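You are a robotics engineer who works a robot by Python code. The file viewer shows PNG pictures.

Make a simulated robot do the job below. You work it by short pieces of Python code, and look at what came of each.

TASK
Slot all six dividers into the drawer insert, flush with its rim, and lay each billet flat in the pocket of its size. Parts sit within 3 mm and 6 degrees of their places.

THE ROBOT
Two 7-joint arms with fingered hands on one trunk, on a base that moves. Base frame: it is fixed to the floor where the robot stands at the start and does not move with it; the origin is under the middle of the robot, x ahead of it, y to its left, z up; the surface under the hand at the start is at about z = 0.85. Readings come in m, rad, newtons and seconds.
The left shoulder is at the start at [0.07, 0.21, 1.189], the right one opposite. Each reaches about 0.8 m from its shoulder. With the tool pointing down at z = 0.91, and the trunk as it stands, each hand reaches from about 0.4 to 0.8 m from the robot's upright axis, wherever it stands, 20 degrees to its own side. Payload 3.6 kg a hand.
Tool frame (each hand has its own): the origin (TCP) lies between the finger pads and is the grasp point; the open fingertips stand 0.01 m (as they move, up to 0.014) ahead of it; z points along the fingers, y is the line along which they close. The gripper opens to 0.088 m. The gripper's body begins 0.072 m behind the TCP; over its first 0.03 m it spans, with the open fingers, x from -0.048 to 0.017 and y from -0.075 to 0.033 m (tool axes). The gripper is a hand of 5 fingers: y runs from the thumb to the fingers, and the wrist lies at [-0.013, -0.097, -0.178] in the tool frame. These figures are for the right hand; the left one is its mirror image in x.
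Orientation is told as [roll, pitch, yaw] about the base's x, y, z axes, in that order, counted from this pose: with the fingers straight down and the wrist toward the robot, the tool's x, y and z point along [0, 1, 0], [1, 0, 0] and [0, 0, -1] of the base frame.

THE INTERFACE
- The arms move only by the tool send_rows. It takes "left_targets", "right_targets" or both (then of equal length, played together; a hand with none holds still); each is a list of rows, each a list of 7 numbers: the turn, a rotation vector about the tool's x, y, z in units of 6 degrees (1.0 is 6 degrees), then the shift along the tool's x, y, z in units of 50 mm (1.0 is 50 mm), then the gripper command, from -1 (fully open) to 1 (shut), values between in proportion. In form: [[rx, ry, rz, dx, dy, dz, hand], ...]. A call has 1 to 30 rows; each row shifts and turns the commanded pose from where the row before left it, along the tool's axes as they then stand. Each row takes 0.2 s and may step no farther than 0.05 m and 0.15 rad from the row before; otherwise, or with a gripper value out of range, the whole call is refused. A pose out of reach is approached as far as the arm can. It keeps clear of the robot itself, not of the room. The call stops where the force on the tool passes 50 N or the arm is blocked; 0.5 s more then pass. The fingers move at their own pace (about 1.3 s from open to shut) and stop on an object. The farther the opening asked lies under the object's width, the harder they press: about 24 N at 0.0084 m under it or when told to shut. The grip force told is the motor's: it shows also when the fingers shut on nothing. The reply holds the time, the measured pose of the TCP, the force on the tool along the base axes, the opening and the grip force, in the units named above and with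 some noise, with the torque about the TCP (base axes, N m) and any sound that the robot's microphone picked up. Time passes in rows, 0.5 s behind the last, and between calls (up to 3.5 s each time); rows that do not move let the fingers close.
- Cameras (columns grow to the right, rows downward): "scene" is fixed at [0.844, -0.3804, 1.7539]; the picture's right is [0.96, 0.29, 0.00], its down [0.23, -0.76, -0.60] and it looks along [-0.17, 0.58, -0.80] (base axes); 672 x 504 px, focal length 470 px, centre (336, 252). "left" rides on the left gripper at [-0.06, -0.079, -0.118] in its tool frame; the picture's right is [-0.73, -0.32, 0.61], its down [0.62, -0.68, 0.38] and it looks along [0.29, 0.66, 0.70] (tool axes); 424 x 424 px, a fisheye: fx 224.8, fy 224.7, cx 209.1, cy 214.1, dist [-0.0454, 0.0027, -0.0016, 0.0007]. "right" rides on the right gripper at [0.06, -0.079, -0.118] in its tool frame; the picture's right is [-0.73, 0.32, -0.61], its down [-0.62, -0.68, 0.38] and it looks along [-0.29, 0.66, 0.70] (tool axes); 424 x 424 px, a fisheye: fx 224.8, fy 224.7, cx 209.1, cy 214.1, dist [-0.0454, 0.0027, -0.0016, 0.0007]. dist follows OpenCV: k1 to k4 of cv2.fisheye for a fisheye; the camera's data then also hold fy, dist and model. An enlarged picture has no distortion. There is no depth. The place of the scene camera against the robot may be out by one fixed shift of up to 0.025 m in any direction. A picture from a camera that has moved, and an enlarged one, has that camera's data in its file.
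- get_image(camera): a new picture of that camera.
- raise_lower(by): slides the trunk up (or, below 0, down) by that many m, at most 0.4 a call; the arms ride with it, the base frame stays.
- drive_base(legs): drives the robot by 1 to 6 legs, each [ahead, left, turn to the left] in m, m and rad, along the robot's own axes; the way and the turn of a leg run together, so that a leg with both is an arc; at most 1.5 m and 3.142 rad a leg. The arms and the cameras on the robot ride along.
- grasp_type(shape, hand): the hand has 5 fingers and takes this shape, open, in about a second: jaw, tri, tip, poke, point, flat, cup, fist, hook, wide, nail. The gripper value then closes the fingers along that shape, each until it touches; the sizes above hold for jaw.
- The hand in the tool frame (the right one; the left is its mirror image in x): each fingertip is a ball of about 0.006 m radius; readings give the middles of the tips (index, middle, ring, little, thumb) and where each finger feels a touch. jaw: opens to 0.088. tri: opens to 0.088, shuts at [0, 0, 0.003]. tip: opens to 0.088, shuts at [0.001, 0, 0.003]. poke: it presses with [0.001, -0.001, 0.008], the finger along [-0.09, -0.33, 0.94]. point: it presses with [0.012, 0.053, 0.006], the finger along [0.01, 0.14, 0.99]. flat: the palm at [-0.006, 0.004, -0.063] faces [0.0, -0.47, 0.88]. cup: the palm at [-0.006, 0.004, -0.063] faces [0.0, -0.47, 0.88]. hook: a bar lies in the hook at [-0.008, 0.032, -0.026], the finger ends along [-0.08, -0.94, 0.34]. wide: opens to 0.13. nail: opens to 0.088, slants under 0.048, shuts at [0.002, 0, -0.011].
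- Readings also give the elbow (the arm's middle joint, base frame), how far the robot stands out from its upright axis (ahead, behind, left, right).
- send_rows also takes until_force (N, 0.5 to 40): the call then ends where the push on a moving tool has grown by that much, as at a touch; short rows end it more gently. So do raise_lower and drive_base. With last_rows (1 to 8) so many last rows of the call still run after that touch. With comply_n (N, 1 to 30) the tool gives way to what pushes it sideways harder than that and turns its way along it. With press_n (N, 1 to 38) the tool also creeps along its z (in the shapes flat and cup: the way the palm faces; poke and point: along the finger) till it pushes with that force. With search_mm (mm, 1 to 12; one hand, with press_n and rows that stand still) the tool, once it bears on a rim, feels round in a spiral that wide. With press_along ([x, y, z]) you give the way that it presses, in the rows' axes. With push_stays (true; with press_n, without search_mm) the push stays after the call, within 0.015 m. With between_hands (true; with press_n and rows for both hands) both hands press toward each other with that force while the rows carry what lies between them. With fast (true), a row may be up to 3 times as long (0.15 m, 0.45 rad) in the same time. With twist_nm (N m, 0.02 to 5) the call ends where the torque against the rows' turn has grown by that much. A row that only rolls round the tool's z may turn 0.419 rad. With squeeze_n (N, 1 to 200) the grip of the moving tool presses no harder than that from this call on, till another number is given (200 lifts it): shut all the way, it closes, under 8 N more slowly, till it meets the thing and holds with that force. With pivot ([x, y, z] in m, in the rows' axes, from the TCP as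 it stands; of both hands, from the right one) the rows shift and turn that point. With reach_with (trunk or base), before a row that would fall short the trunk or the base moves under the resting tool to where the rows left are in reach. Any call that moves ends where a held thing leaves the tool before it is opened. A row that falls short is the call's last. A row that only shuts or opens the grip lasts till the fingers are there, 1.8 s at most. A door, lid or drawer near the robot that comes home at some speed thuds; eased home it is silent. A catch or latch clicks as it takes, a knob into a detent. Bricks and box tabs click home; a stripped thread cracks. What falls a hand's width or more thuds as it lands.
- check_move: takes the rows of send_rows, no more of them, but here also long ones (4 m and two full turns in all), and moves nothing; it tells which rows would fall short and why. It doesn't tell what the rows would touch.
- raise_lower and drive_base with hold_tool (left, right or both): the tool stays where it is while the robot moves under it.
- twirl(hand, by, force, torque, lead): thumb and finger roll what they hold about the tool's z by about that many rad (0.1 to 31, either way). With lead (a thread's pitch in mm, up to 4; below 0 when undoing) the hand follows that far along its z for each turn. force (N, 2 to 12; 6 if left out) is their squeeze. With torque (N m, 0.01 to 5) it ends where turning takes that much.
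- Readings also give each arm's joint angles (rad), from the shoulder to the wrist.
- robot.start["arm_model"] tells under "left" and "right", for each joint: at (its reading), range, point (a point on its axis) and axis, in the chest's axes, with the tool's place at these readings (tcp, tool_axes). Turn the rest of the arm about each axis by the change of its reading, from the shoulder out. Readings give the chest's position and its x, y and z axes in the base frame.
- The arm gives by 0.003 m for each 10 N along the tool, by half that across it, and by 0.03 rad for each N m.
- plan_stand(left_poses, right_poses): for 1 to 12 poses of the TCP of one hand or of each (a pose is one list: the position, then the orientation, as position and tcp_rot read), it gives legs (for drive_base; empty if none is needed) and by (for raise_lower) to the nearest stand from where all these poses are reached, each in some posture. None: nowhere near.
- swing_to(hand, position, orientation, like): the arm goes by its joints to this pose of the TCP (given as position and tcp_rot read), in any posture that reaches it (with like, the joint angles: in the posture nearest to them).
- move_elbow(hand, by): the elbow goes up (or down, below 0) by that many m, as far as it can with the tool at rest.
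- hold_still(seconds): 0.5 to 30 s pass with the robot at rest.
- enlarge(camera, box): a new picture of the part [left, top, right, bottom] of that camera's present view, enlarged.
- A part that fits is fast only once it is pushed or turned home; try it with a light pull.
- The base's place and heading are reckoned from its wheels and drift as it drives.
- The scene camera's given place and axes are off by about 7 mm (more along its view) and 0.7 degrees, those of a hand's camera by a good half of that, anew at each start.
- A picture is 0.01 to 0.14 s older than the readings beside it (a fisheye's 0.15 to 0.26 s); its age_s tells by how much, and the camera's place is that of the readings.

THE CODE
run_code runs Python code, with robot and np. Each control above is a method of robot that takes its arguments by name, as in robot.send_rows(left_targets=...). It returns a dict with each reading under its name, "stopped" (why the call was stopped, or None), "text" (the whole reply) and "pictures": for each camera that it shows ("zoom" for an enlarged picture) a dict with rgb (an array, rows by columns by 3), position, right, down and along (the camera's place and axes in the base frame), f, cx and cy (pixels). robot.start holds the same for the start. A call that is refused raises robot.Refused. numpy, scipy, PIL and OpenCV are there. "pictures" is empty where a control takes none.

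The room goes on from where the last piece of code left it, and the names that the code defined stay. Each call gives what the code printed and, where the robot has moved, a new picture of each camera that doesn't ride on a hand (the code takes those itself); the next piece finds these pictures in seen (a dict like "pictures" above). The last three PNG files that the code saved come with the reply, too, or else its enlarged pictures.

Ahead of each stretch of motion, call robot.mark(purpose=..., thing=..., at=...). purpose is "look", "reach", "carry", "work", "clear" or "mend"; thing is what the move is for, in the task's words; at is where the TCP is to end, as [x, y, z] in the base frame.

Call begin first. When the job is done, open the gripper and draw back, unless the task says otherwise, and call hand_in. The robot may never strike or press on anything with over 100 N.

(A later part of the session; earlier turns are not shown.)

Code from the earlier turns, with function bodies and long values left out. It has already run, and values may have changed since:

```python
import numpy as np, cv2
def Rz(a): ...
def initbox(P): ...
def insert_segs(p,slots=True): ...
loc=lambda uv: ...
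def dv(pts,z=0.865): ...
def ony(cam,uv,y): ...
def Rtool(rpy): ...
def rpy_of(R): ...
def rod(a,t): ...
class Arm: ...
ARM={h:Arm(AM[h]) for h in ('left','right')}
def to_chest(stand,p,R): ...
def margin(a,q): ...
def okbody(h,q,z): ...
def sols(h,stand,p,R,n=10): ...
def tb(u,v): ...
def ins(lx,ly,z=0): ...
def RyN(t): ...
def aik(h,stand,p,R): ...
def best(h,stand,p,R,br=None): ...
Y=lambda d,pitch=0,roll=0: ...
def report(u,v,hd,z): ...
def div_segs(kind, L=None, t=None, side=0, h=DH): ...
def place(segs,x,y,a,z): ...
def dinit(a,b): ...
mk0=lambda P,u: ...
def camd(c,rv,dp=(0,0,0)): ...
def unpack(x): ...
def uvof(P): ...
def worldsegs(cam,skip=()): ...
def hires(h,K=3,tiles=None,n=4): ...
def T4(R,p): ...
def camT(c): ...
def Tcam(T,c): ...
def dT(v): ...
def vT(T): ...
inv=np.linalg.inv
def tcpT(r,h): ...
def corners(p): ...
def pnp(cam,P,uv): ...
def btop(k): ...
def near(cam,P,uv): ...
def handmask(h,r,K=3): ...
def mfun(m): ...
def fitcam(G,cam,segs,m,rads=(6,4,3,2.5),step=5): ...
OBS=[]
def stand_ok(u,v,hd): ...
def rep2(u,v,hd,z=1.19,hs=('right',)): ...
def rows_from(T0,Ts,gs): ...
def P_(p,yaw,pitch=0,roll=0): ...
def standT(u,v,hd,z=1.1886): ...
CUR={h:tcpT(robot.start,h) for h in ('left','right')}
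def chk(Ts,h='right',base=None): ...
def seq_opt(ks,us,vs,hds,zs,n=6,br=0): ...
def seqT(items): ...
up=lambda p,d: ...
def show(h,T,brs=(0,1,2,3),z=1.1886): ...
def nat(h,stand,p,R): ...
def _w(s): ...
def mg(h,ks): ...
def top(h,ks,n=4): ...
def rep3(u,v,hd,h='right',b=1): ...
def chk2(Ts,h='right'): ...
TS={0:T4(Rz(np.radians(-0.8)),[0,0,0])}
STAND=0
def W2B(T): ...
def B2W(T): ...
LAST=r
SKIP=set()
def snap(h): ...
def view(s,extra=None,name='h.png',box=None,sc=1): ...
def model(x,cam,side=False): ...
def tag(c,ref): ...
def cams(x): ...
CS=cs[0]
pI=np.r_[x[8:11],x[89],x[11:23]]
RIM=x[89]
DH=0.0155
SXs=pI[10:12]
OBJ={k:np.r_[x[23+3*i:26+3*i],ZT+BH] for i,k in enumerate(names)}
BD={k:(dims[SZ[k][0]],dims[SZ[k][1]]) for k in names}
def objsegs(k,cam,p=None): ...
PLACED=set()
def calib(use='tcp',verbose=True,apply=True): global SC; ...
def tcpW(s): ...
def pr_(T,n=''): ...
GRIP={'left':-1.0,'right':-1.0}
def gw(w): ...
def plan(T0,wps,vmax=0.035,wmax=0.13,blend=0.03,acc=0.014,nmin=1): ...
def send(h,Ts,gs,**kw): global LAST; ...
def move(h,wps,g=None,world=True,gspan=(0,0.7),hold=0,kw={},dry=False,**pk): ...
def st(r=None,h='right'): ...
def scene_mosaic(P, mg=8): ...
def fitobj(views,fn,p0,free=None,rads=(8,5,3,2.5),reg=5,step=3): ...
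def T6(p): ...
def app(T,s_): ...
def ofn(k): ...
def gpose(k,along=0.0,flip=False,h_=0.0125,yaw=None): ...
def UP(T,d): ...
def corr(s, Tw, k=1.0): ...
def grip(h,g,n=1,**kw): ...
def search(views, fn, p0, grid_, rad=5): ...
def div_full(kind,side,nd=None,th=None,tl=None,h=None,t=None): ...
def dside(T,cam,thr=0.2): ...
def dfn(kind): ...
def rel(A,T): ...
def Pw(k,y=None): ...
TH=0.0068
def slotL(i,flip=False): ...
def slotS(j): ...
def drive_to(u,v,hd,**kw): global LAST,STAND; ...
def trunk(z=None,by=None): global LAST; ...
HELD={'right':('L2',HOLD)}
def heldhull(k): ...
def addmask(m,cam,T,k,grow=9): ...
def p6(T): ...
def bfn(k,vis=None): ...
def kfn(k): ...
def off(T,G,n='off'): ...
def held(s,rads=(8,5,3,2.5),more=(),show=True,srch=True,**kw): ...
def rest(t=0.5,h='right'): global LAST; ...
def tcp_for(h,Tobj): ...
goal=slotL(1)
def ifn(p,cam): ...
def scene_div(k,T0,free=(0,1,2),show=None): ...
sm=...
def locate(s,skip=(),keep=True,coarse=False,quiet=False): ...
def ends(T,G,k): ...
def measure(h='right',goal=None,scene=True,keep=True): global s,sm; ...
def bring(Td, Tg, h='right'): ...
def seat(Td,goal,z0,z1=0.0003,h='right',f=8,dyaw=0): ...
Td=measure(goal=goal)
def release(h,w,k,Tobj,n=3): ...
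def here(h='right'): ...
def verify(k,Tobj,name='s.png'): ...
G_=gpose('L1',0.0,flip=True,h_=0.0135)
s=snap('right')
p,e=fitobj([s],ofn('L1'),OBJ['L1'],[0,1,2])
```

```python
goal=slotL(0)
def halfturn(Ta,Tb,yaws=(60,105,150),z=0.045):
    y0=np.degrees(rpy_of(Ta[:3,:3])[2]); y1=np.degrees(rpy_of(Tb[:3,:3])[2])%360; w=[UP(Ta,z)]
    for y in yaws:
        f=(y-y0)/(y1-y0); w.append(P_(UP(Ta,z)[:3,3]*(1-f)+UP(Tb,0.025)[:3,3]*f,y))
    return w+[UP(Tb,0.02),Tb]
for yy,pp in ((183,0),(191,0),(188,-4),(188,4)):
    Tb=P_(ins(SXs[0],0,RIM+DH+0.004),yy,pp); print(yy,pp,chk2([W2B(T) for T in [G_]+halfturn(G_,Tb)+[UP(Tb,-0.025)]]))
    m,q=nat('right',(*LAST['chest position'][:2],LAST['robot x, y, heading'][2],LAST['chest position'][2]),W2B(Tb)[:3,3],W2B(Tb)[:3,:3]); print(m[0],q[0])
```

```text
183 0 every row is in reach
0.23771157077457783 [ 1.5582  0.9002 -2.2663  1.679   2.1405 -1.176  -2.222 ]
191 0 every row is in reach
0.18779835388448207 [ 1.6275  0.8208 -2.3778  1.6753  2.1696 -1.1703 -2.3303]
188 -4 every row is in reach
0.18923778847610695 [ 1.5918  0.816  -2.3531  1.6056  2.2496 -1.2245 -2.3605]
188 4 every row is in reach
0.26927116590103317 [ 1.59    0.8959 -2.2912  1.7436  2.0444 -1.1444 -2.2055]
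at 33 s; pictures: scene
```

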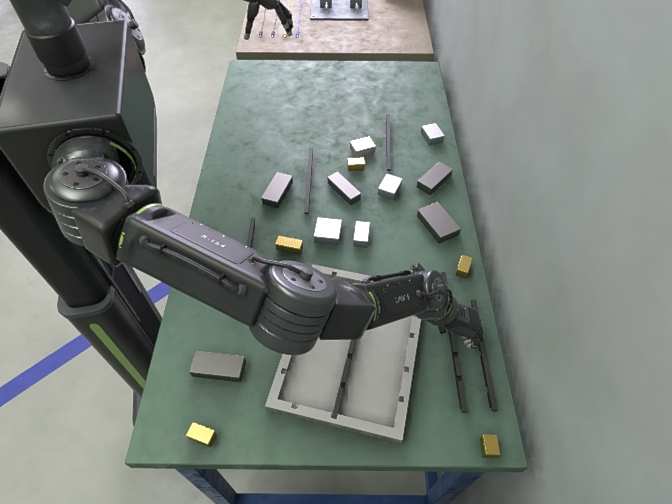

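```python
def take(k,G,h='right',sq=200,n=4,look=True):
    global s
    move(h,[corr(s,G)],vmax=0.008,acc=0.005)
    grip(h,1.0,n=n,squeeze_n=sq)
    SKIP.add(k); HELD[h]=(k,inv(G)@T6(OBJ[k]))
    if look:
        s=snap(h); locate(s); return held(s)
Td=take('L1',G_,sq=14); pr_(tcpW(s)); off(Td,T6(OBJ['L1']))
```

```text
t=34.1 W [0.9506 0.1239 0.8632] [ 0.11  0.11 16.4 ] err [ 0.3 -1.8  1.1] [ 0.21  0.01 -0.11] F [-0.6, 0.0, 0.0] M [-0.02, 0.01, -0.01] open 0.0285 0.0 q [ 1.37  0.71 -2.08  1.16  0.87 -0.54  1.32]
    right joints allow a turn about the tool's z of: [1.222, -0.175]
t=36.2 W [0.9505 0.1237 0.8635] [ 0.11 -0.01 16.4 ] err [ 0.2 -2.   1.4] [ 0.24 -0.1  -0.11] F [0.2, -0.5, 0.5] M [0.0, 0.01, -0.02] open 0.0018 14.0 q [ 1.37  0.71 -2.08  1.16  0.87 -0.54  1.32]
    right_touch: [[0.0073, 0.0016, 0.0044], [-0.0087, -0.0002, 0.0035], [-0.0233, -0.0006, 0.0011], -, [-0.0003, -0.0091, 0.0039]]
    right joints allow a turn about the tool's z of: [1.222, -0.175]
   tips [[0.0068, 0.0041, 0.0044], [-0.0095, 0.0057, 0.0035], [-0.0231, 0.0045, 0.0013], [-0.0348, 0.0012, -0.0096], [0.0004, -0.0133, 0.003]]
locate err 0.15 inl 585 / 658 dTCP mm [ 0.7 -0.2 -0.1] deg [-0.08  0.06 -0.07]
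held L1 [(0.2, 1218)] slip mm [-0.2 -3.5  0.1] deg [-0.21 -0.   -2.61] | in hand [ 0.2 -3.5 -2.1] [ -0.21  -0.01 177.39]
 [0.9512 0.1235 0.8633] [ 0.05  0.07 16.33]
off mm [-0.32 -3.11 -0.02] deg [-0.28  0.04 -2.54]
at 36 s; pictures: scene, h.png
```

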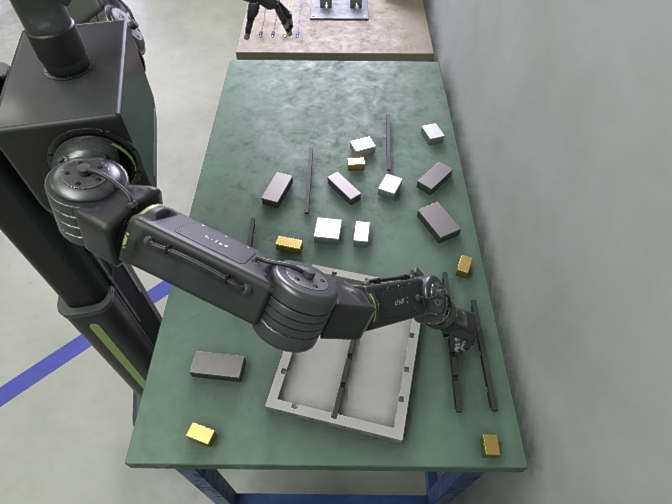

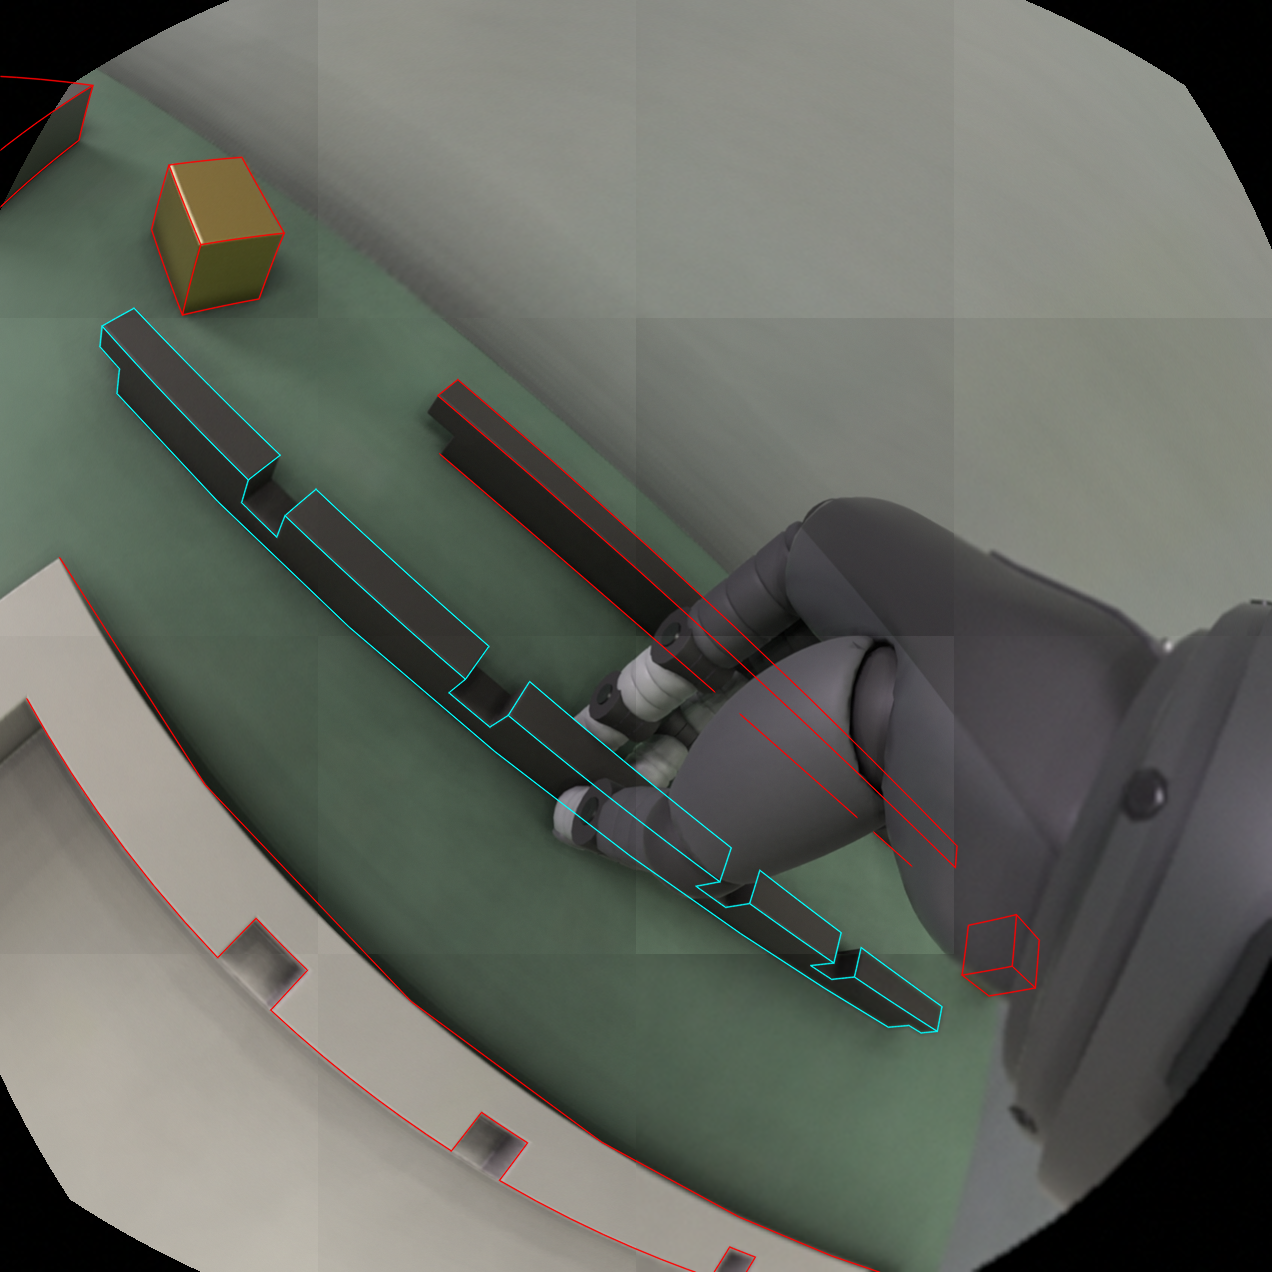

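```python
Tp=tcp_for('right',UP(goal,DH+0.004)); pr_(Tp)
w=halfturn(here(),Tp,z=0.05); Ts=plan(CUR['right'],[W2B(T) for T in w],vmax=0.04,wmax=0.14,acc=0.014,blend=0.025); print(len(Ts))
H=HELD['right'][1]; e=np.array([app(B2W(T)@H,np.array([[-.16,0,-DH],[.16,0,-DH]])) for T in Ts]); print('max u',uvof(e)[...,0].max().round(3),'z',e[:,:,2].min(1).round(3))
t=chk2(Ts[:30]); print(t)
if t.startswith('every') and len(Ts)<=30:
    robot.mark(purpose='carry',thing='far long divider',at=W2B(tcp_for('right',goal))[:3,3].tolist())
    st(send('right',Ts,[1]*len(Ts)))
    Td=measure(goal=goal)
```

```text
[0.6738 0.0406 0.888 ] [  -0.     -0.21 -174.36]
26
max u 0.656 z [0.857 0.878 0.897 0.899 0.899 0.899 0.899 0.899 0.899 0.899 0.899 0.899 0.899 0.899 0.899 0.899 0.899 0.899 0.899 0.899 0.898 0.897 0.896 0.891 0.881 0.875]
every row is in reach
t=41.9 W [0.6724 0.0391 0.8884] [  -0.38   -0.   -174.51] err [-1.4 -1.5  0.4] [ 0.4  -0.17 -0.15] F [0.4, 0.7, -0.8] M [-0.05, 0.01, 0.06] open 0.0021 13.9 q [ 1.38  0.97 -2.02  1.7   1.99 -1.28 -2.17]
    right_touch: [[0.0026, 0.0034, 0.0044], [-0.0069, 0.0013, 0.0031], [-0.0219, -0.0012, -0.0003], -, [-0.0017, -0.0076, 0.0023]]
    right joints allow a turn about the tool's z of: [1.571, -1.92]
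locate err 0.6 inl 567 / 980 dTCP mm [-0.3 -1.8 -0. ] deg [ 0.13  0.06 -0.07]
held L1 [(0.35, 1151)] slip mm [ 1.4  3.9 -3.1] deg [-3.77 -2.24 -7.42] | in hand [-1.3  0.3  0.9] [ -3.82  -2.51 170.06]
hand cam mm [-1.88  5.81 16.84] deg [-3.88 -2.76 -7.66]
held L1 [(0.39, 1163), (0.79, 638)] slip mm [ 0.6 -0.8  1. ] deg [0.2  0.26 0.2 ] | in hand [-1.7 -0.5 -0.2] [ -3.63  -2.23 170.23]
both mm [-1.41  4.99 17.96] deg [-3.67 -2.51 -7.47]
   ends (along,side,up) mm [[0.1, 25.5, 10.33], [-2.91, -15.53, 25.58]]
at 42 s; pictures: scene, h.png, s.png
```

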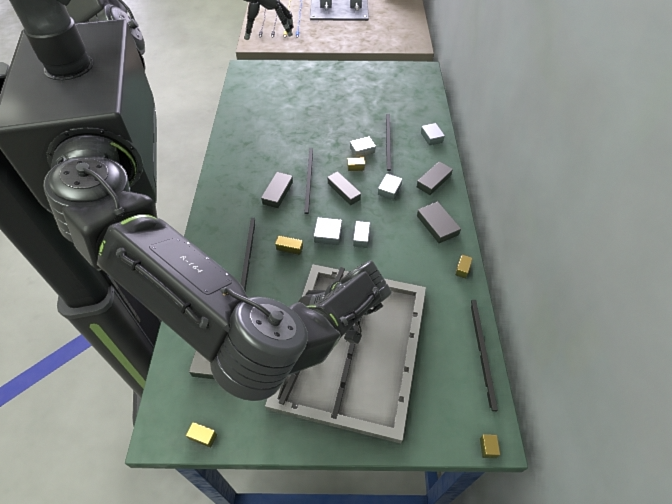

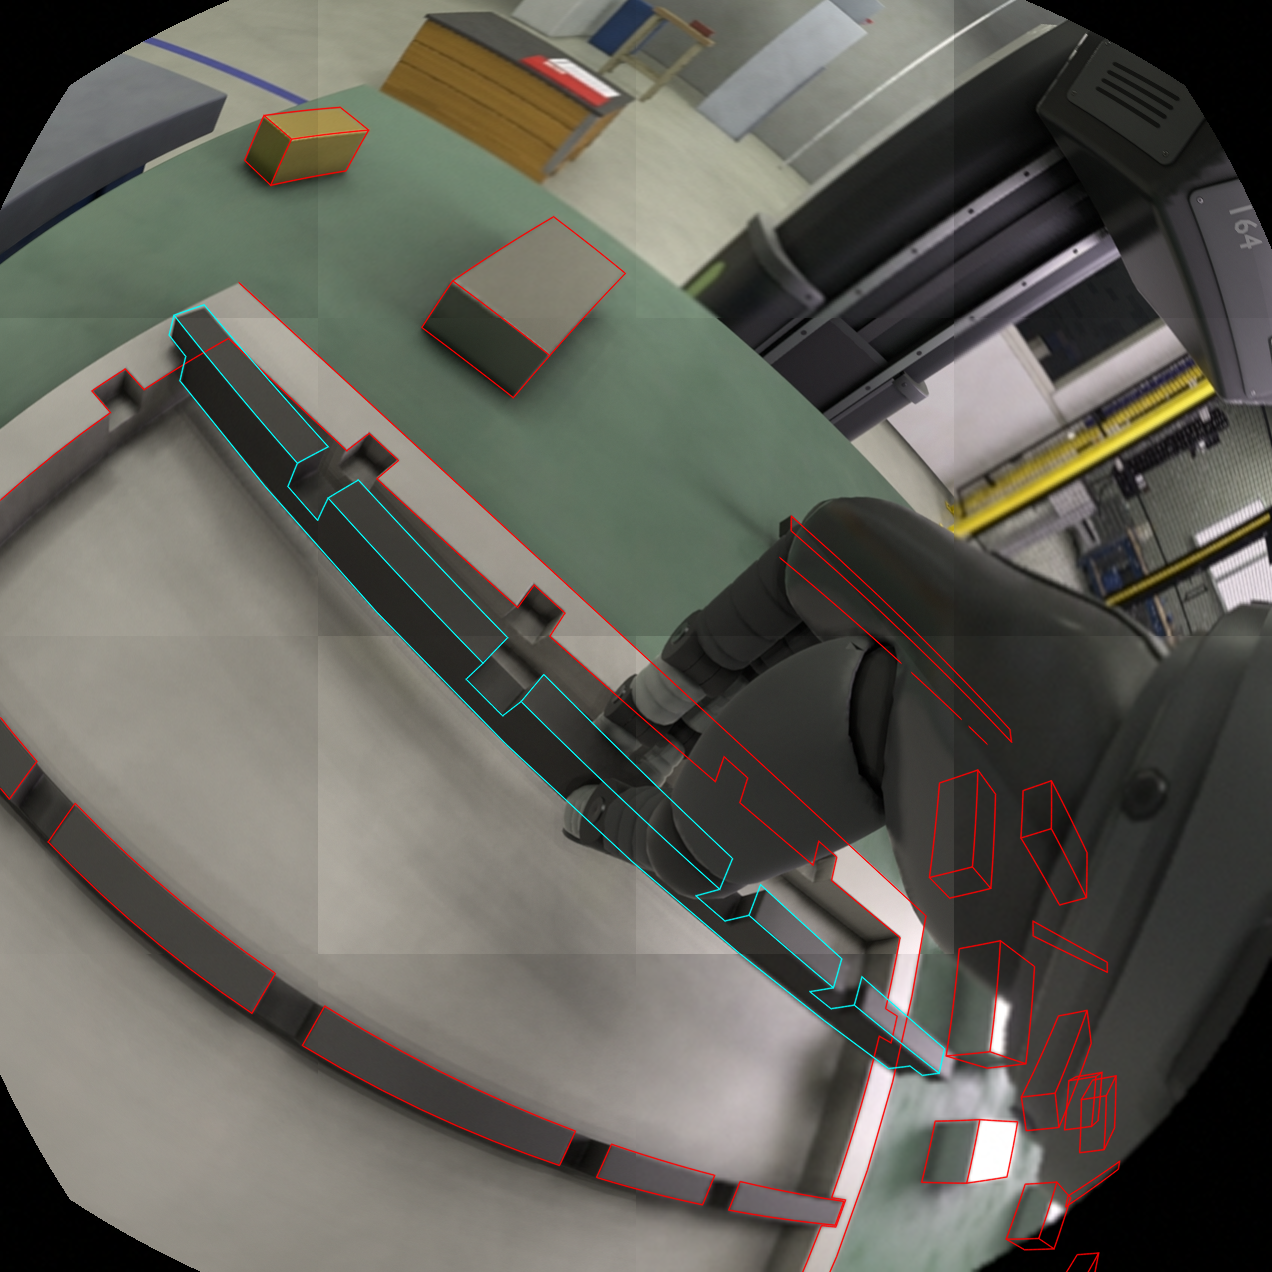

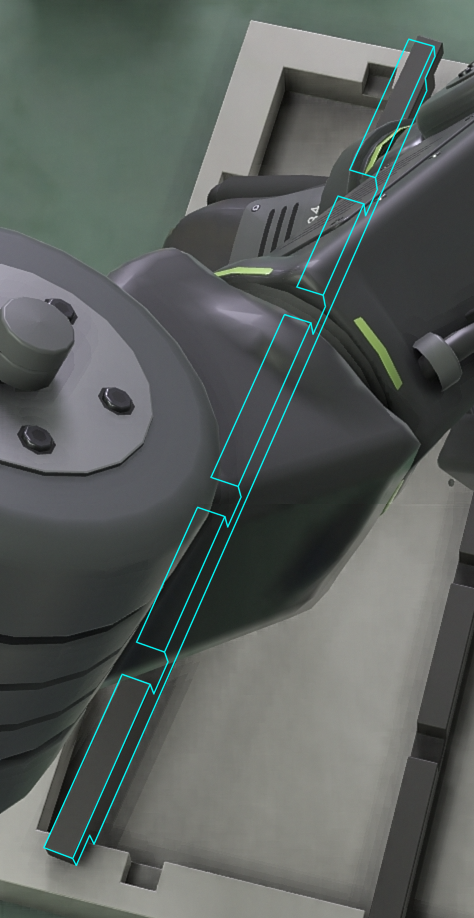

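```python
def armmask(m,r=None,h='right'):
    r=r or LAST; x,R,P,A=ARM[h].fk(np.array(r[h+'_joint angles'])); Tc=TS[STAND]@T4(np.array(r['chest axes']).T,r['chest position'])
    P=app(Tc,P); Tt=Tc@T4(R,x); sg=1 if h=='right' else -1; tp=lambda *v: app(Tt,np.array([v[0]*sg,v[1],v[2]]))
    caps=[(P[1],P[3],0.075),(P[3],P[5],0.066),(P[5],tp(-0.013,-0.03,-0.09),0.052),(tp(-0.015,-0.03,-0.08),tp(-0.015,0.01,-0.05),0.04),(tp(-0.015,0.015,-0.04),tp(-0.012,0.0,-0.005),0.03),(tp(0.06,-0.079,-0.118),P[5],0.03)]
    m=m.copy()
    for a,b,rad in caps:
        for t in np.linspace(0,1,25):
            p=a+(b-a)*t; u=CS.proj(p); cv2.circle(m,(int(u[0]),int(u[1])),int(rad*CS.f/((p-CS.p)@CS.R[2])),1,-1)
    return m
def measure(h='right',goal=None,scene=True,keep=True):
    global s,sm
    s=snap(h); locate(s,keep=keep); Td=held(s); k=HELD[h][0]
    if goal is not None: off(Td,goal,'hand cam')
    if scene:
        sm=scene_mosaic(app(Td,heldhull(k)),mg=6); sm['m']=armmask(sm['m'])
        try:
            Td=held(s,more=[sm],srch=False,rads=(5,3,2.5))
            if goal is not None: off(Td,goal,'both')
        except Exception as e: print('scene fit failed',e)
        view(sm,kfn(k)(p6(Td),CS)(p6(Td)),name='s.png',box=sm['box'])
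    if goal is not None and k not in BD: ends(Td,goal,k)
    return Td
OBS.pop(); rest(0.5); Td=measure(goal=goal)
Tn=bring(Td,UP(goal,DH+0.001)); pr_(Tn); print(chk2([W2B(Tn),W2B(UP(Tn,-0.017))]))
```

```text
t=42.4 W [0.6724 0.0394 0.8884] [  -0.38   -0.   -174.51] err [-1.4 -1.2  0.4] [ 0.4  -0.17 -0.15] F [-0.5, -0.3, -0.4] M [-0.04, 0.01, 0.0] open 0.0022 14.0 q [ 1.38  0.97 -2.02  1.7   1.99 -1.28 -2.17]
    right_touch: [[0.0069, 0.0024, 0.0041], [-0.008, 0.0014, 0.0031], [-0.022, -0.0008, 0.0003], -, [-0.0007, -0.0089, 0.0025]]
   tips [[0.0061, 0.0051, 0.0041], [-0.0091, 0.0056, 0.0022], [-0.0228, 0.0032, -0.001], [-0.0348, 0.0012, -0.0096], [-0.0011, -0.0125, 0.0019]]
locate err 0.61 inl 551 / 963 dTCP mm [-0.3 -1.6 -1. ] deg [ 0.11  0.01 -0.08]
held L1 [(0.32, 1191)] slip mm [-0.  -1.2  1.5] deg [ 0.43 -0.97 -0.73] | in hand [-1.5 -1.6 -1.8] [ -3.16  -3.24 169.57]
hand cam mm [-1.09  3.92 18.59] deg [-3.33 -3.51 -8.16]
held L1 [(0.32, 1190), (None, 0)] slip mm [-0. -0.  0.] deg [-0.   -0.01 -0.  ] | in hand [-1.5 -1.6 -1.8] [ -3.17  -3.25 169.56]
both mm [-1.09  3.91 18.6 ] deg [-3.34 -3.52 -8.16]
   ends (along,side,up) mm [[0.82, 26.27, 8.18], [-3.01, -18.44, 29.02]]
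 [0.6778 0.0416 0.8861] [   3.09   -3.98 -166.32]
every row is in reach
at 42 s; pictures: scene, h.png, s.png
```

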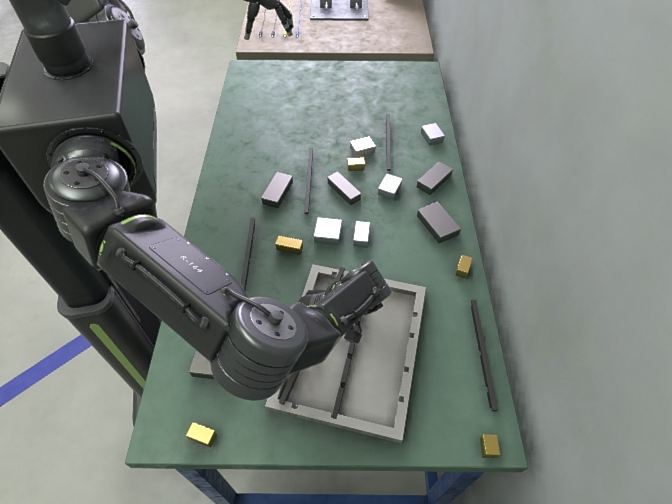

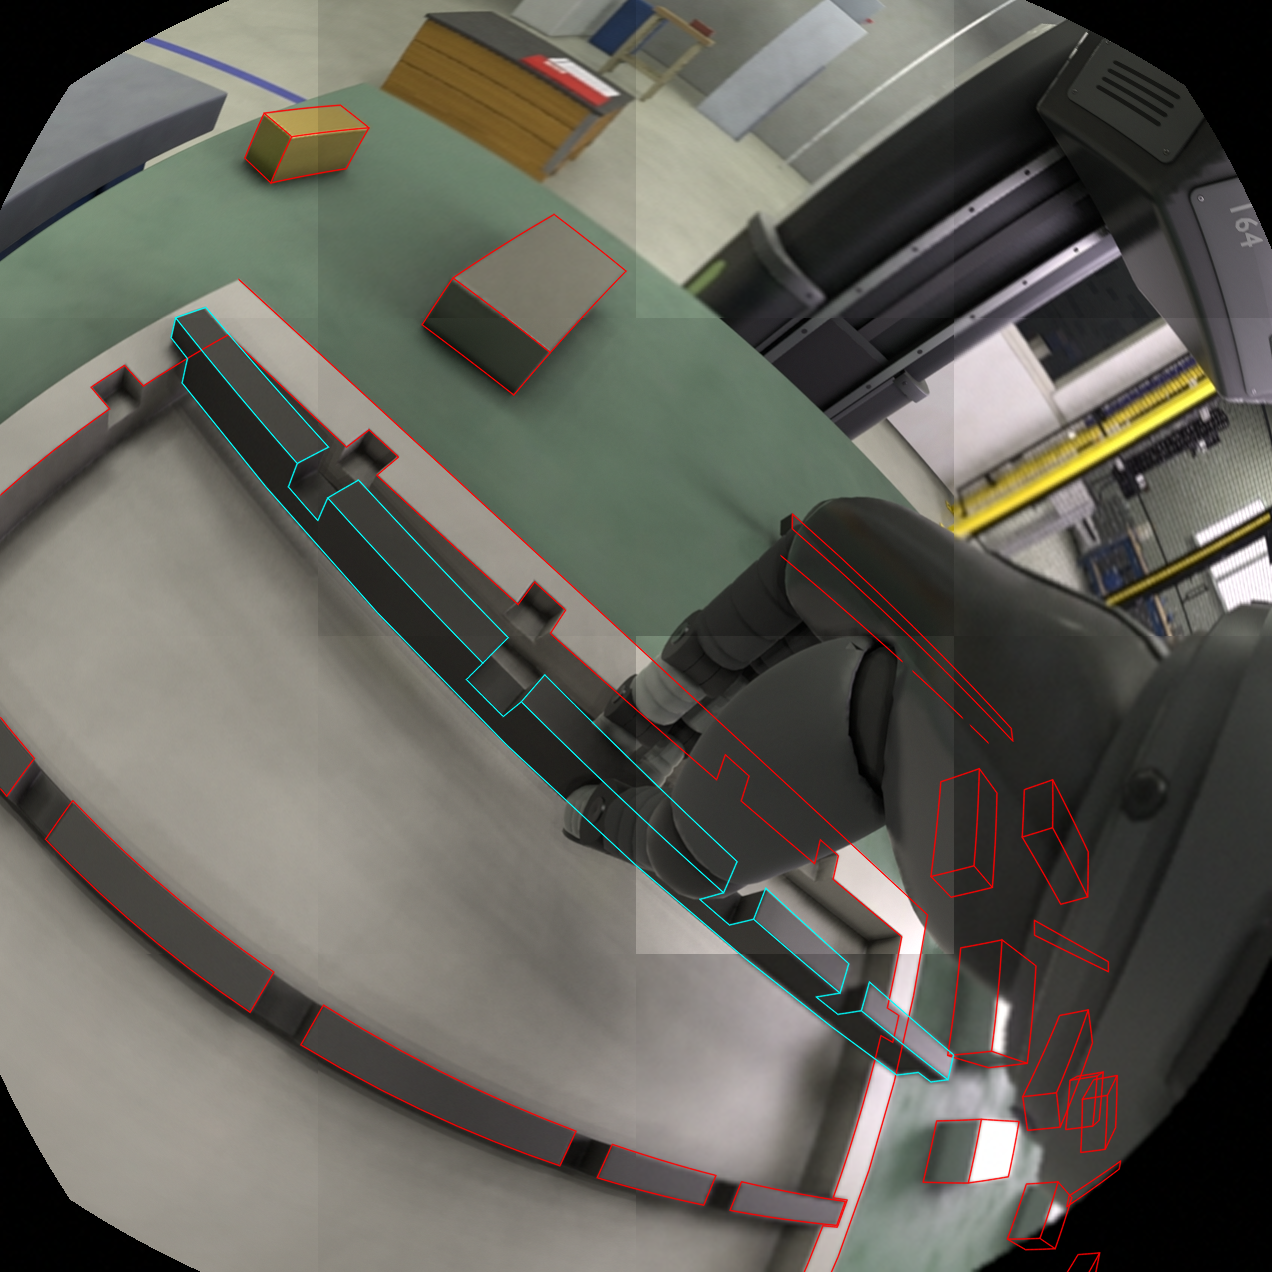

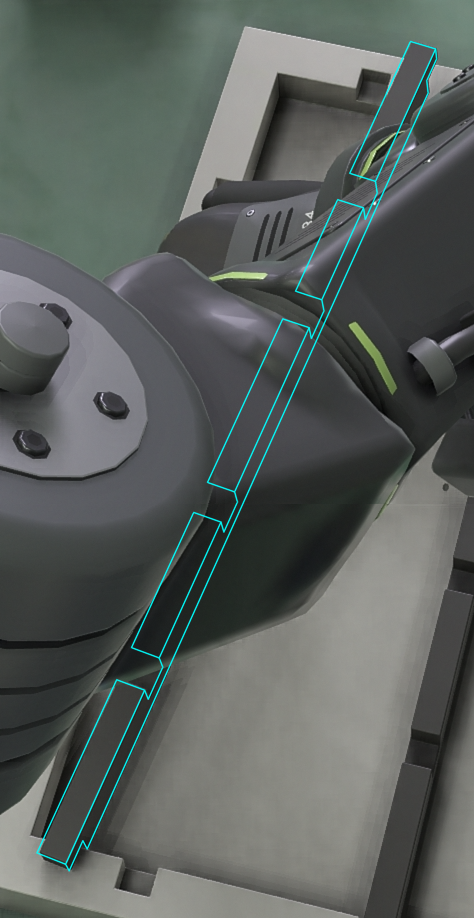

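```python
def armmask(m,r=None,h='right'):
    r=r or LAST; x,R,P,A=ARM[h].fk(np.array(r[h+'_joint angles'])); Tc=TS[STAND]@T4(np.array(r['chest axes']).T,r['chest position'])
    P=app(Tc,P); Tt=Tc@T4(R,x); sg=1 if h=='right' else -1; tp=lambda *v: app(Tt,np.array([v[0]*sg,v[1],v[2]]))
    caps=[(P[1],P[3],0.053),(P[3],P[5],0.043),(P[5],tp(-0.013,-0.03,-0.09),0.04),(tp(-0.015,-0.03,-0.08),tp(-0.015,0.01,-0.05),0.035),(tp(-0.015,0.015,-0.04),tp(-0.012,0.0,-0.005),0.027),(tp(0.06,-0.079,-0.118),P[5],0.018)]
    m=m.copy()
    for a,b,rad in caps:
        for t in np.linspace(0,1,25):
            p=a+(b-a)*t; u=CS.proj(p); cv2.circle(m,(int(u[0]),int(u[1])),int(rad*CS.f/((p-CS.p)@CS.R[2])),1,-1)
    return m
def refit(ks,name='s2.png'):
    smI=scene_mosaic(np.vstack(corners(pI)[0])); smI['m']=armmask(smI['m'])
    p,e=fitobj([smI],ifn,pI[:4],[0,1,2],rads=(4,2.5)); print('insert shift',((p-pI[:4])*[1e3,1e3,57.3,0]).round(2),e); ex=[]
    for k in ks:
        try: p,e=fitobj([smI],ofn(k),OBJ[k],[0,1,2],rads=(6,4,2.5,2),step=2)
        except Exception: print(k,'hidden'); continue
        off(T6(p),GOAL[k],f'{k} {e}'); ex.append(ofn(k)(p,CS)(p))
        if e[0][1]>80: OBJ[k]=p
    o_=smI['im']; o_[smI['m']>0]=o_[smI['m']>0]*0.7; view(smI,np.concatenate(ex) if ex else None,name=name,box=smI['box']); return smI
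GOAL={'L2':slotL(1),'L1':slotL(0)}
_=refit(['L2']); OBS.pop(); locate(s); Td=held(s,srch=False); off(Td,goal); ends(Td,goal,'L1')
move('right',[bring(Td,UP(goal,DH+0.002))],vmax=0.008,wmax=0.03,acc=0.003,hold=3)
Td=measure(goal=goal)
```

```text
insert shift [-0.08  0.05  0.    0.  ] [(0.13, 1469)]
L2 [(0.54, 420)] mm [ 0.67 -0.14  0.  ] deg [0.   0.   0.19]
locate err 0.41 inl 678 / 960 dTCP mm [-0.2 -1.2 -0.9] deg [-0.   -0.09 -0.  ]
held L1 [(0.32, 1190)] slip mm [ 0. -0.  0.] deg [ 0. -0. -0.] | in hand [-1.5 -1.6 -1.8] [ -3.16  -3.25 169.56]
off mm [-0.68  3.76 18.76] deg [-3.43 -3.4  -8.08]
   ends (along,side,up) mm [[1.18, 25.89, 8.64], [-2.54, -18.36, 28.88]]
t=44.8 W [0.6758 0.0395 0.8858] [   2.99   -3.83 -166.72] err [-1.9 -1.6 -1.1] [ 0.01 -0.22 -0.32] F [0.6, 0.7, -1.5] M [-0.01, -0.02, 0.02] open 0.002 14.4 q [ 1.47  0.84 -2.16  1.61  2.07 -1.35 -2.28]
    right_touch: [[0.0086, -0.0001, 0.0042], [-0.0091, -0.0011, 0.0017], [-0.023, -0.0012, 0.0012], -, [-0.0005, -0.01, 0.0026]]
    right joints allow a turn about the tool's z of: [1.745, -1.396]
locate err 0.44 inl 708 / 994 dTCP mm [ 0.  -1.3  0.8] deg [ 0.06 -0.13  0.07]
held L1 [(0.34, 1176)] slip mm [-0.5 -2.1 -0.3] deg [2.79 0.13 7.22] | in hand [-0.6 -3.6 -1.6] [ -0.76  -2.87 176.78]
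hand cam mm [-1.08 -1.85 17.37] deg [2.75 0.46 7.11]
held L1 [(0.34, 1175), (0.66, 57)] slip mm [ 0.1  0.1 -0.2] deg [-0.03  0.17  0.1 ] | in hand [-0.7 -3.5 -1.4] [ -0.79  -2.7  176.88]
both mm [-1.02 -1.69 17.14] deg [2.71 0.63 7.22]
   ends (along,side,up) mm [[0.25, -21.78, 18.4], [-2.3, 18.41, 15.88]]
at 45 s; pictures: scene, s2.png, h.png, s.png
```

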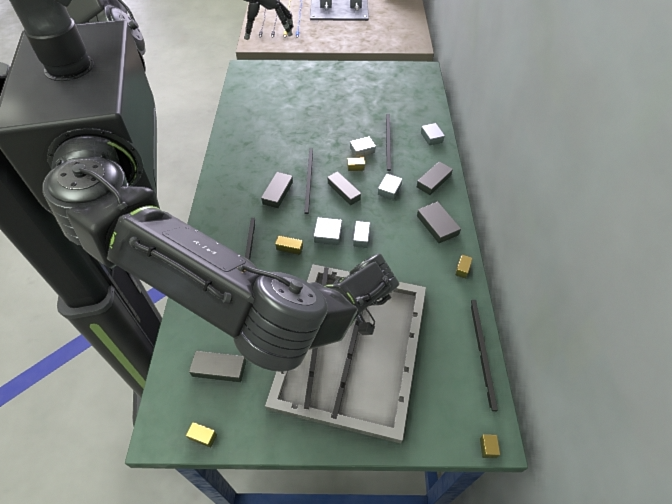

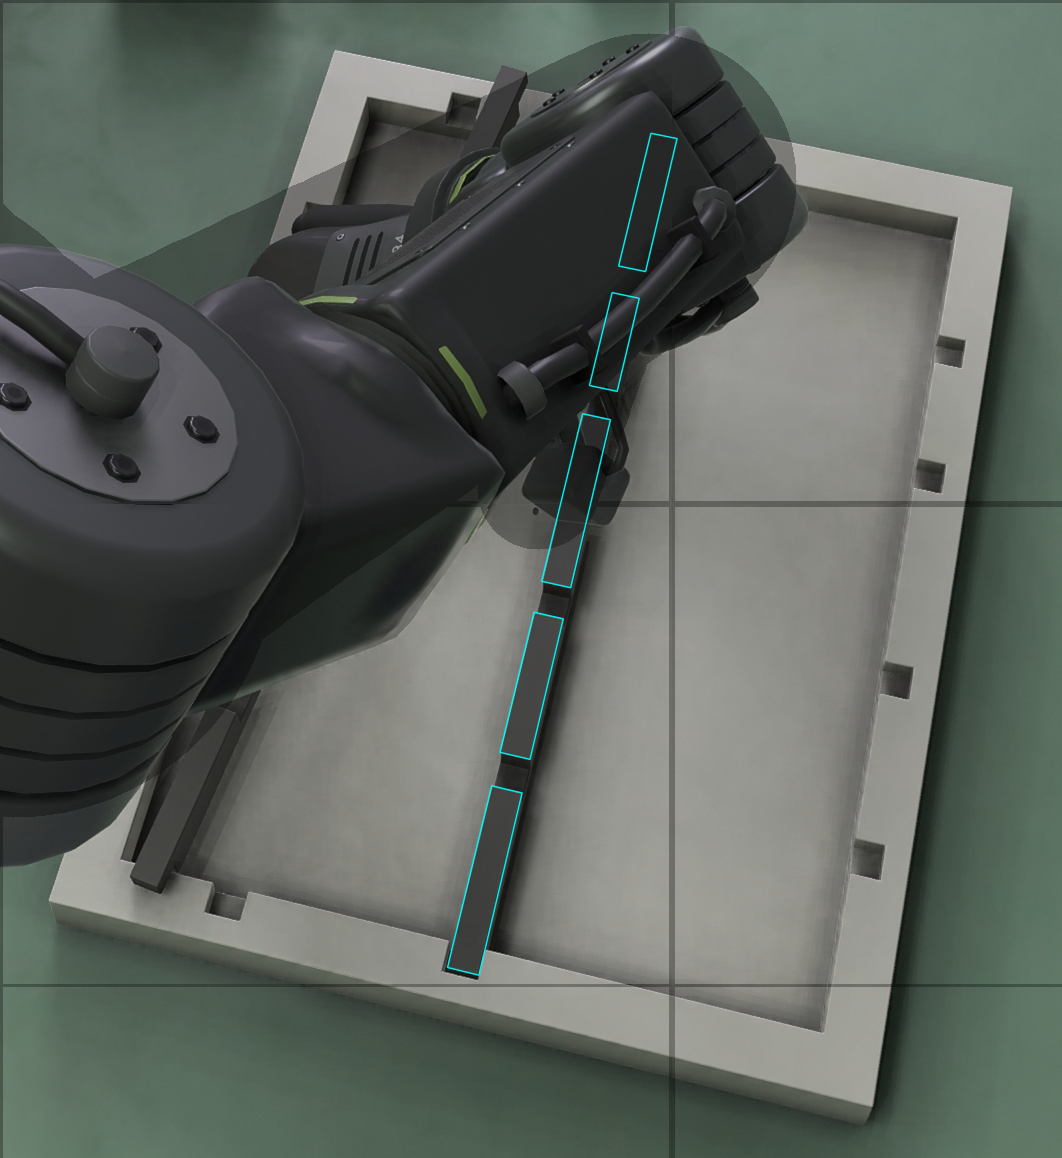

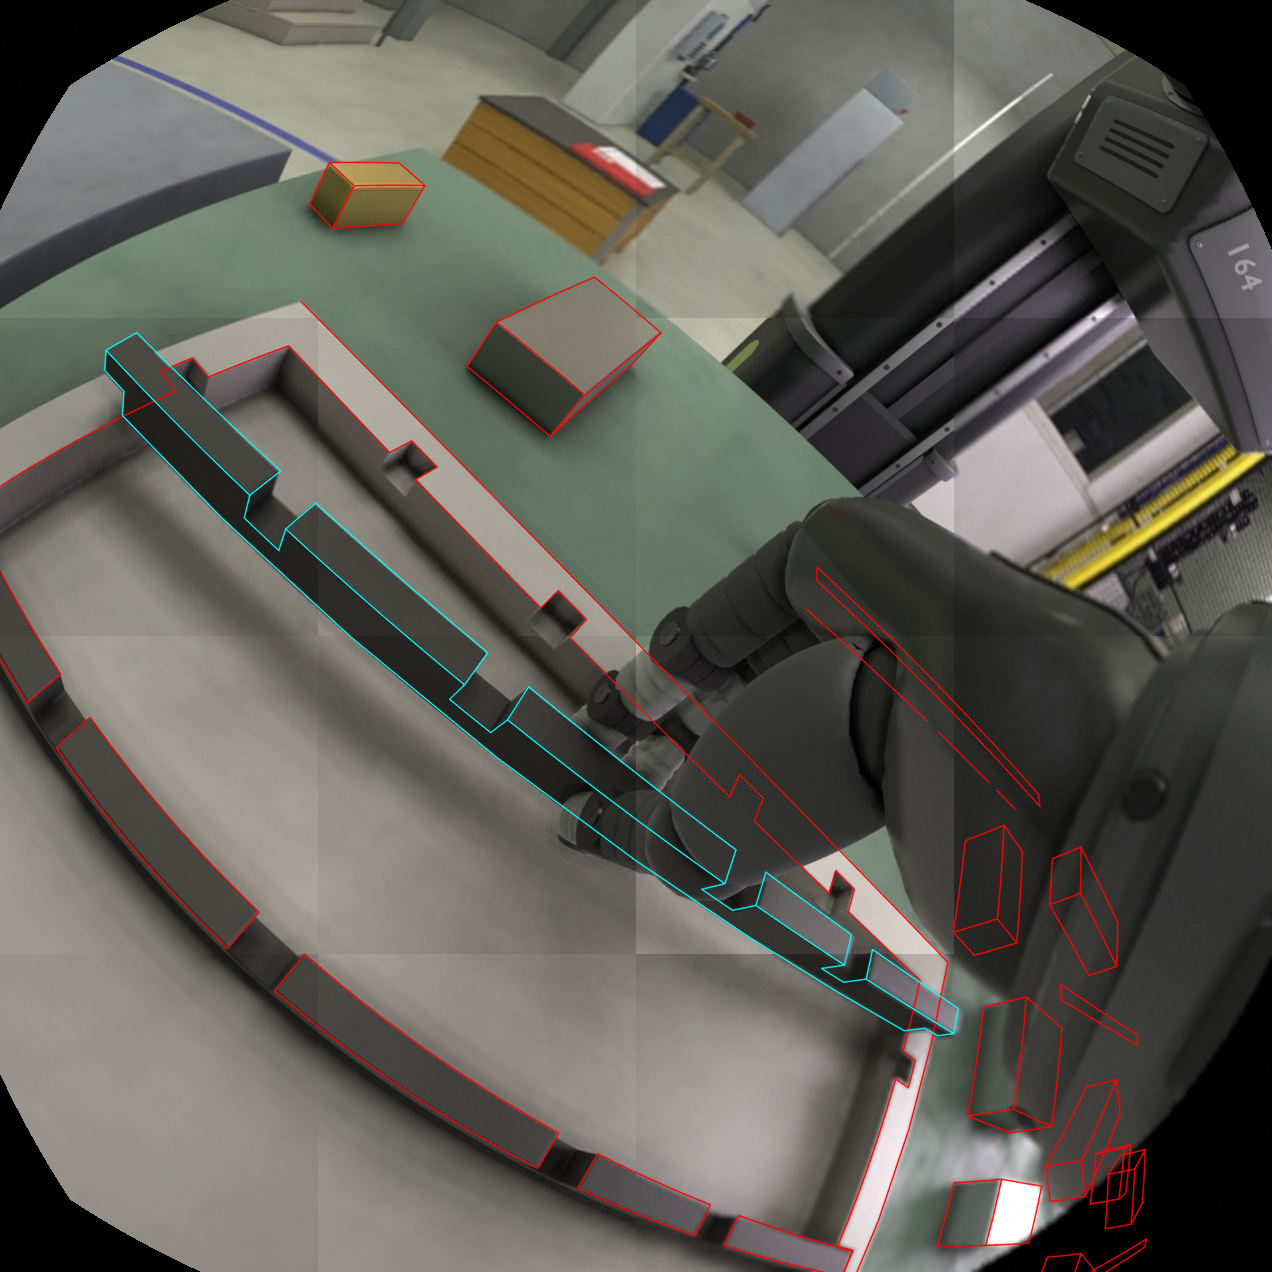

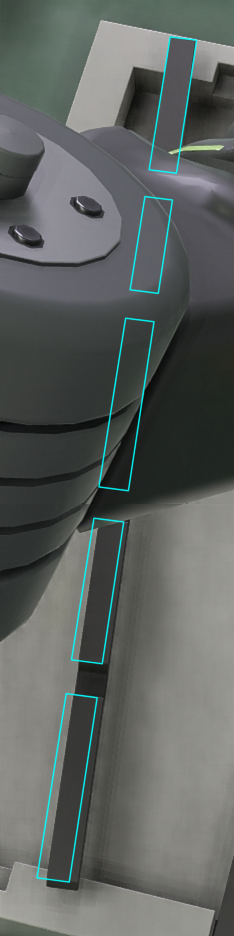

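```python
def quick(k,T0):
    sm=scene_mosaic(app(T0,heldhull(k)),mg=12); sm['m']=armmask(sm['m']); p0=p6(T0); n=np.array([-np.sin(p0[2]),np.cos(p0[2])])
    p0=search([sm],kfn(k),p0,[np.r_[n*dx,np.radians(a),0,0,0] for a in np.arange(-8,8.1,0.75) for dx in np.arange(-0.004,0.0041,0.002)],rad=3)
    p,e=fitobj([sm],kfn(k),p0,[0,1,2],rads=(8,5,3,2.5),step=2); return T6(p),e
for i in range(3):
    LAST=robot.hold_still(seconds=0.5); T1,e=quick('L1',Td); off(T1,goal,f"{LAST['clock']} {e}")
OBS.pop(); Td=measure(goal=goal)
```

```text
45.3 [(0.13, 382)] mm [-0.07 -3.69 17.14] deg [2.7  0.66 8.64]
45.8 [(0.1, 381)] mm [-0.16 -3.67 17.14] deg [2.7  0.66 8.5 ]
46.4 [(0.21, 374)] mm [-1.07 -3.79 17.14] deg [2.71 0.62 6.91]
locate err 0.44 inl 747 / 1014 dTCP mm [-0.  -1.2  0.9] deg [ 0.08 -0.12  0.07]
held L1 [(0.33, 1195)] slip mm [-1.  -1.1  0.6] deg [ 1.43  0.39 -0.09] | in hand [ 0.4 -4.6 -1.9] [  0.64  -2.32 176.8 ]
hand cam mm [-1.74 -2.94 17.69] deg [4.12 1.08 7.14]
held L1 [(0.45, 1197), (0.26, 371)] slip mm [ 0.  -0.7  0.6] deg [ 1.69 -0.16 -0.06] | in hand [ 0.4 -5.2 -2.5] [  2.33  -2.48 176.73]
both mm [-1.61 -3.63 18.2 ] deg [5.81 1.03 7.06]
   ends (along,side,up) mm [[-0.37, -23.37, 20.05], [-2.84, 16.11, 16.35]]
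at 46 s; pictures: scene, h.png, s.png
```

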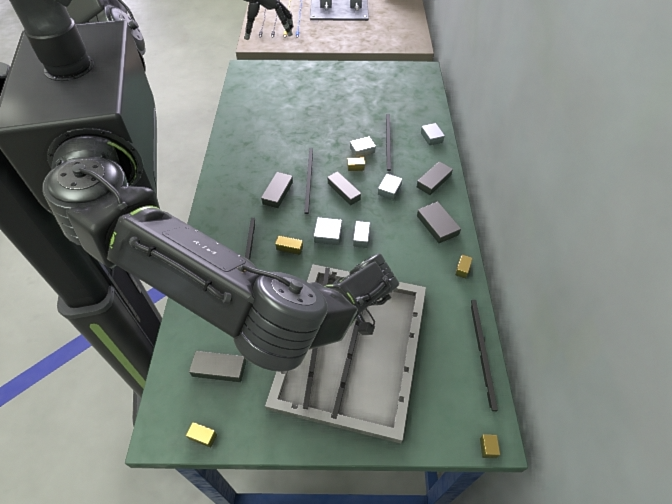

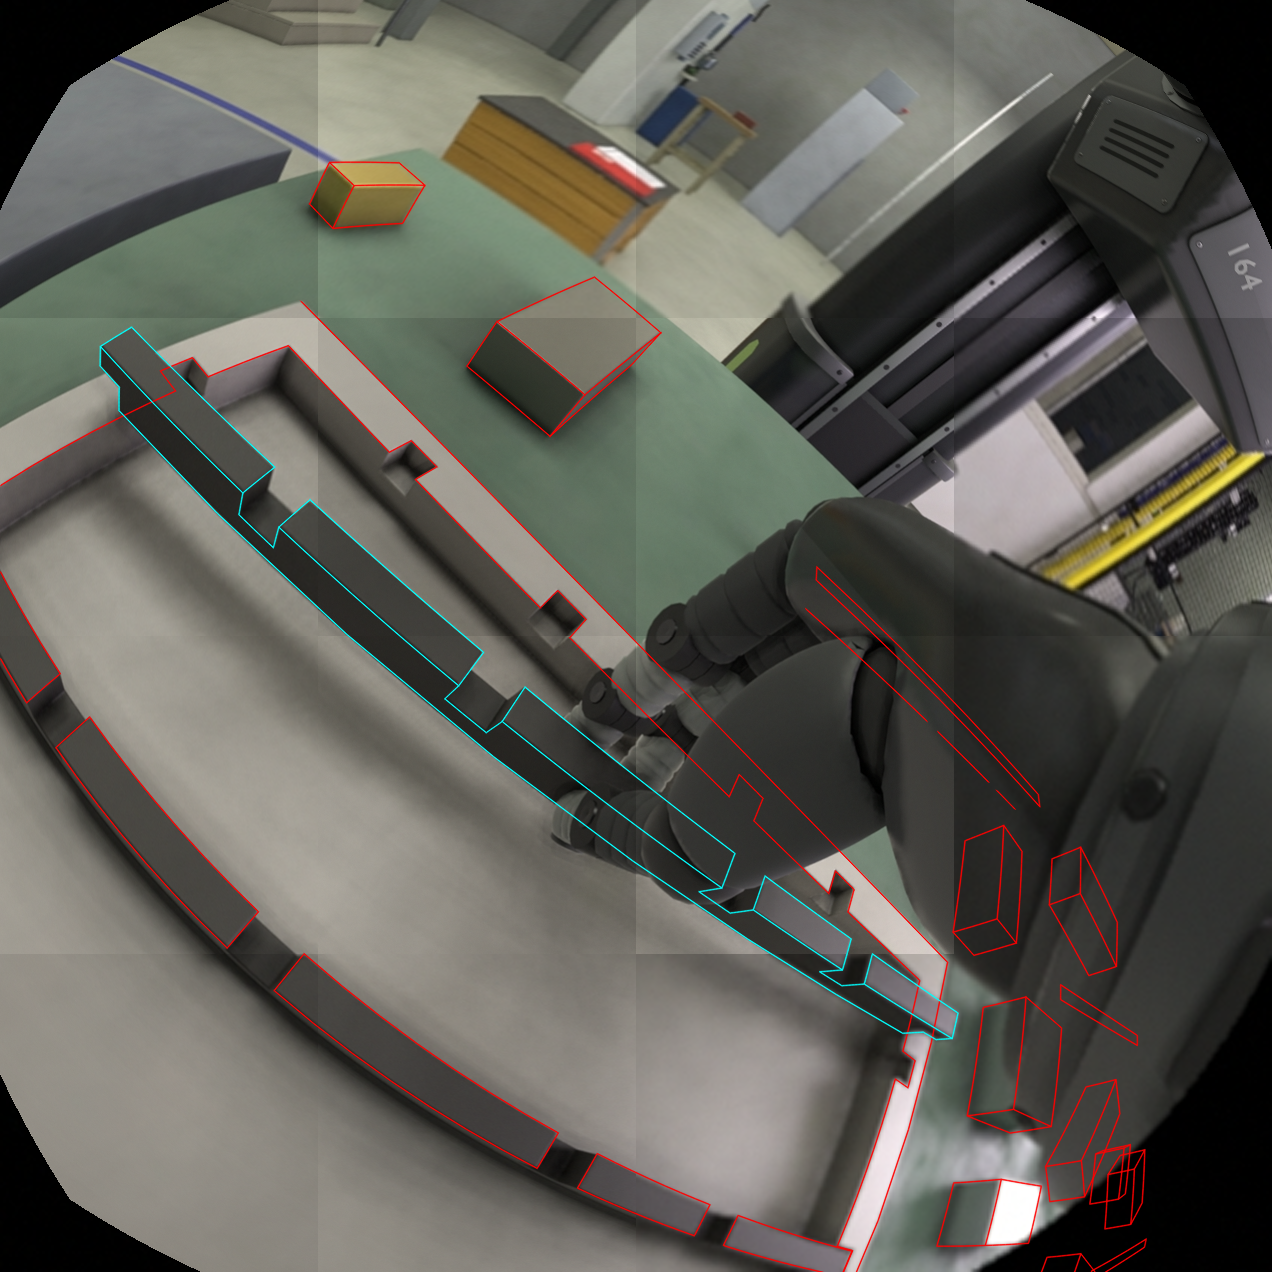

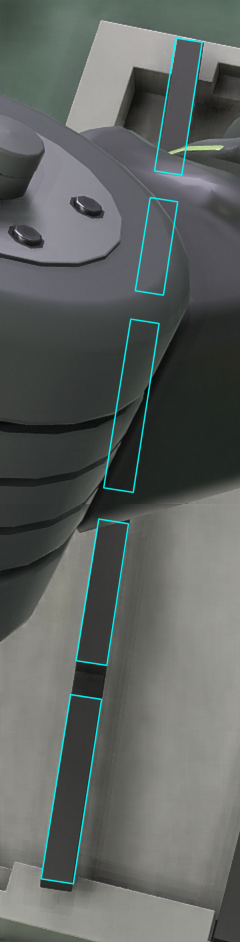

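```python
move('right',[bring(Td,UP(goal,DH+0.002))],vmax=0.008,wmax=0.03,acc=0.003,hold=4,kw=dict(squeeze_n=200))
Td=measure(goal=goal); print(LAST['right_fingertips'])
LAST=robot.hold_still(seconds=0.5); T1,e=quick('L1',Td); off(T1,goal,f"{LAST['clock']} {e}")
```

```text
t=48.8 W [0.6725 0.0418 0.8853] [   2.42    1.95 -173.48] err [-1.7 -1.5 -0.3] [ 0.25 -0.08 -0.02] F [0.0, -0.2, -0.2] M [-0.04, 0.02, 0.0] open 0.0 23.6 q [ 1.48  0.91 -2.17  1.72  2.   -1.23 -2.13]
    right_touch: [[0.0056, 0.0035, 0.0039], [-0.0083, 0.0009, 0.0017], [-0.0217, -0.0018, -0.0012], -, [0.0001, -0.007, 0.0024]]
    right joints allow a turn about the tool's z of: [1.396, -1.92]
locate err 0.45 inl 628 / 913 dTCP mm [ 0.4 -1.4  0.2] deg [-0.13 -0.06 -0.03]
held L1 [(0.31, 1159)] slip mm [-0.   5.2 -2.4] deg [ -8.18  -1.87 -10.78] | in hand [ 0.   0.  -0.3] [ -5.21  -4.63 166.  ]
hand cam mm [-0.13  4.56 15.19] deg [ -7.98  -1.91 -10.59]
held L1 [(0.44, 1174), (0.42, 357)] slip mm [ 0.7 -1.2  1.4] deg [ 0.23 -0.05 -0.03] | in hand [-0.2 -1.1 -1.9] [ -4.97  -4.68 165.97]
both mm [ 0.29  3.5  16.76] deg [ -7.75  -1.98 -10.62]
   ends (along,side,up) mm [[3.11, 32.45, 9.3], [-2.53, -25.46, 24.22]]
[[0.0042, 0.0071, 0.0048], [-0.0089, 0.0038, 0.0028], [-0.022, 0.0023, -0.0005], [-0.0348, 0.0012, -0.0096], [0.0008, -0.0107, 0.0014]]
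49.3 [(0.44, 389)] mm [ 0.49  3.49 16.76] deg [-7.73 -2.06 -9.47]
at 49 s; pictures: scene, h.png, s.png
```

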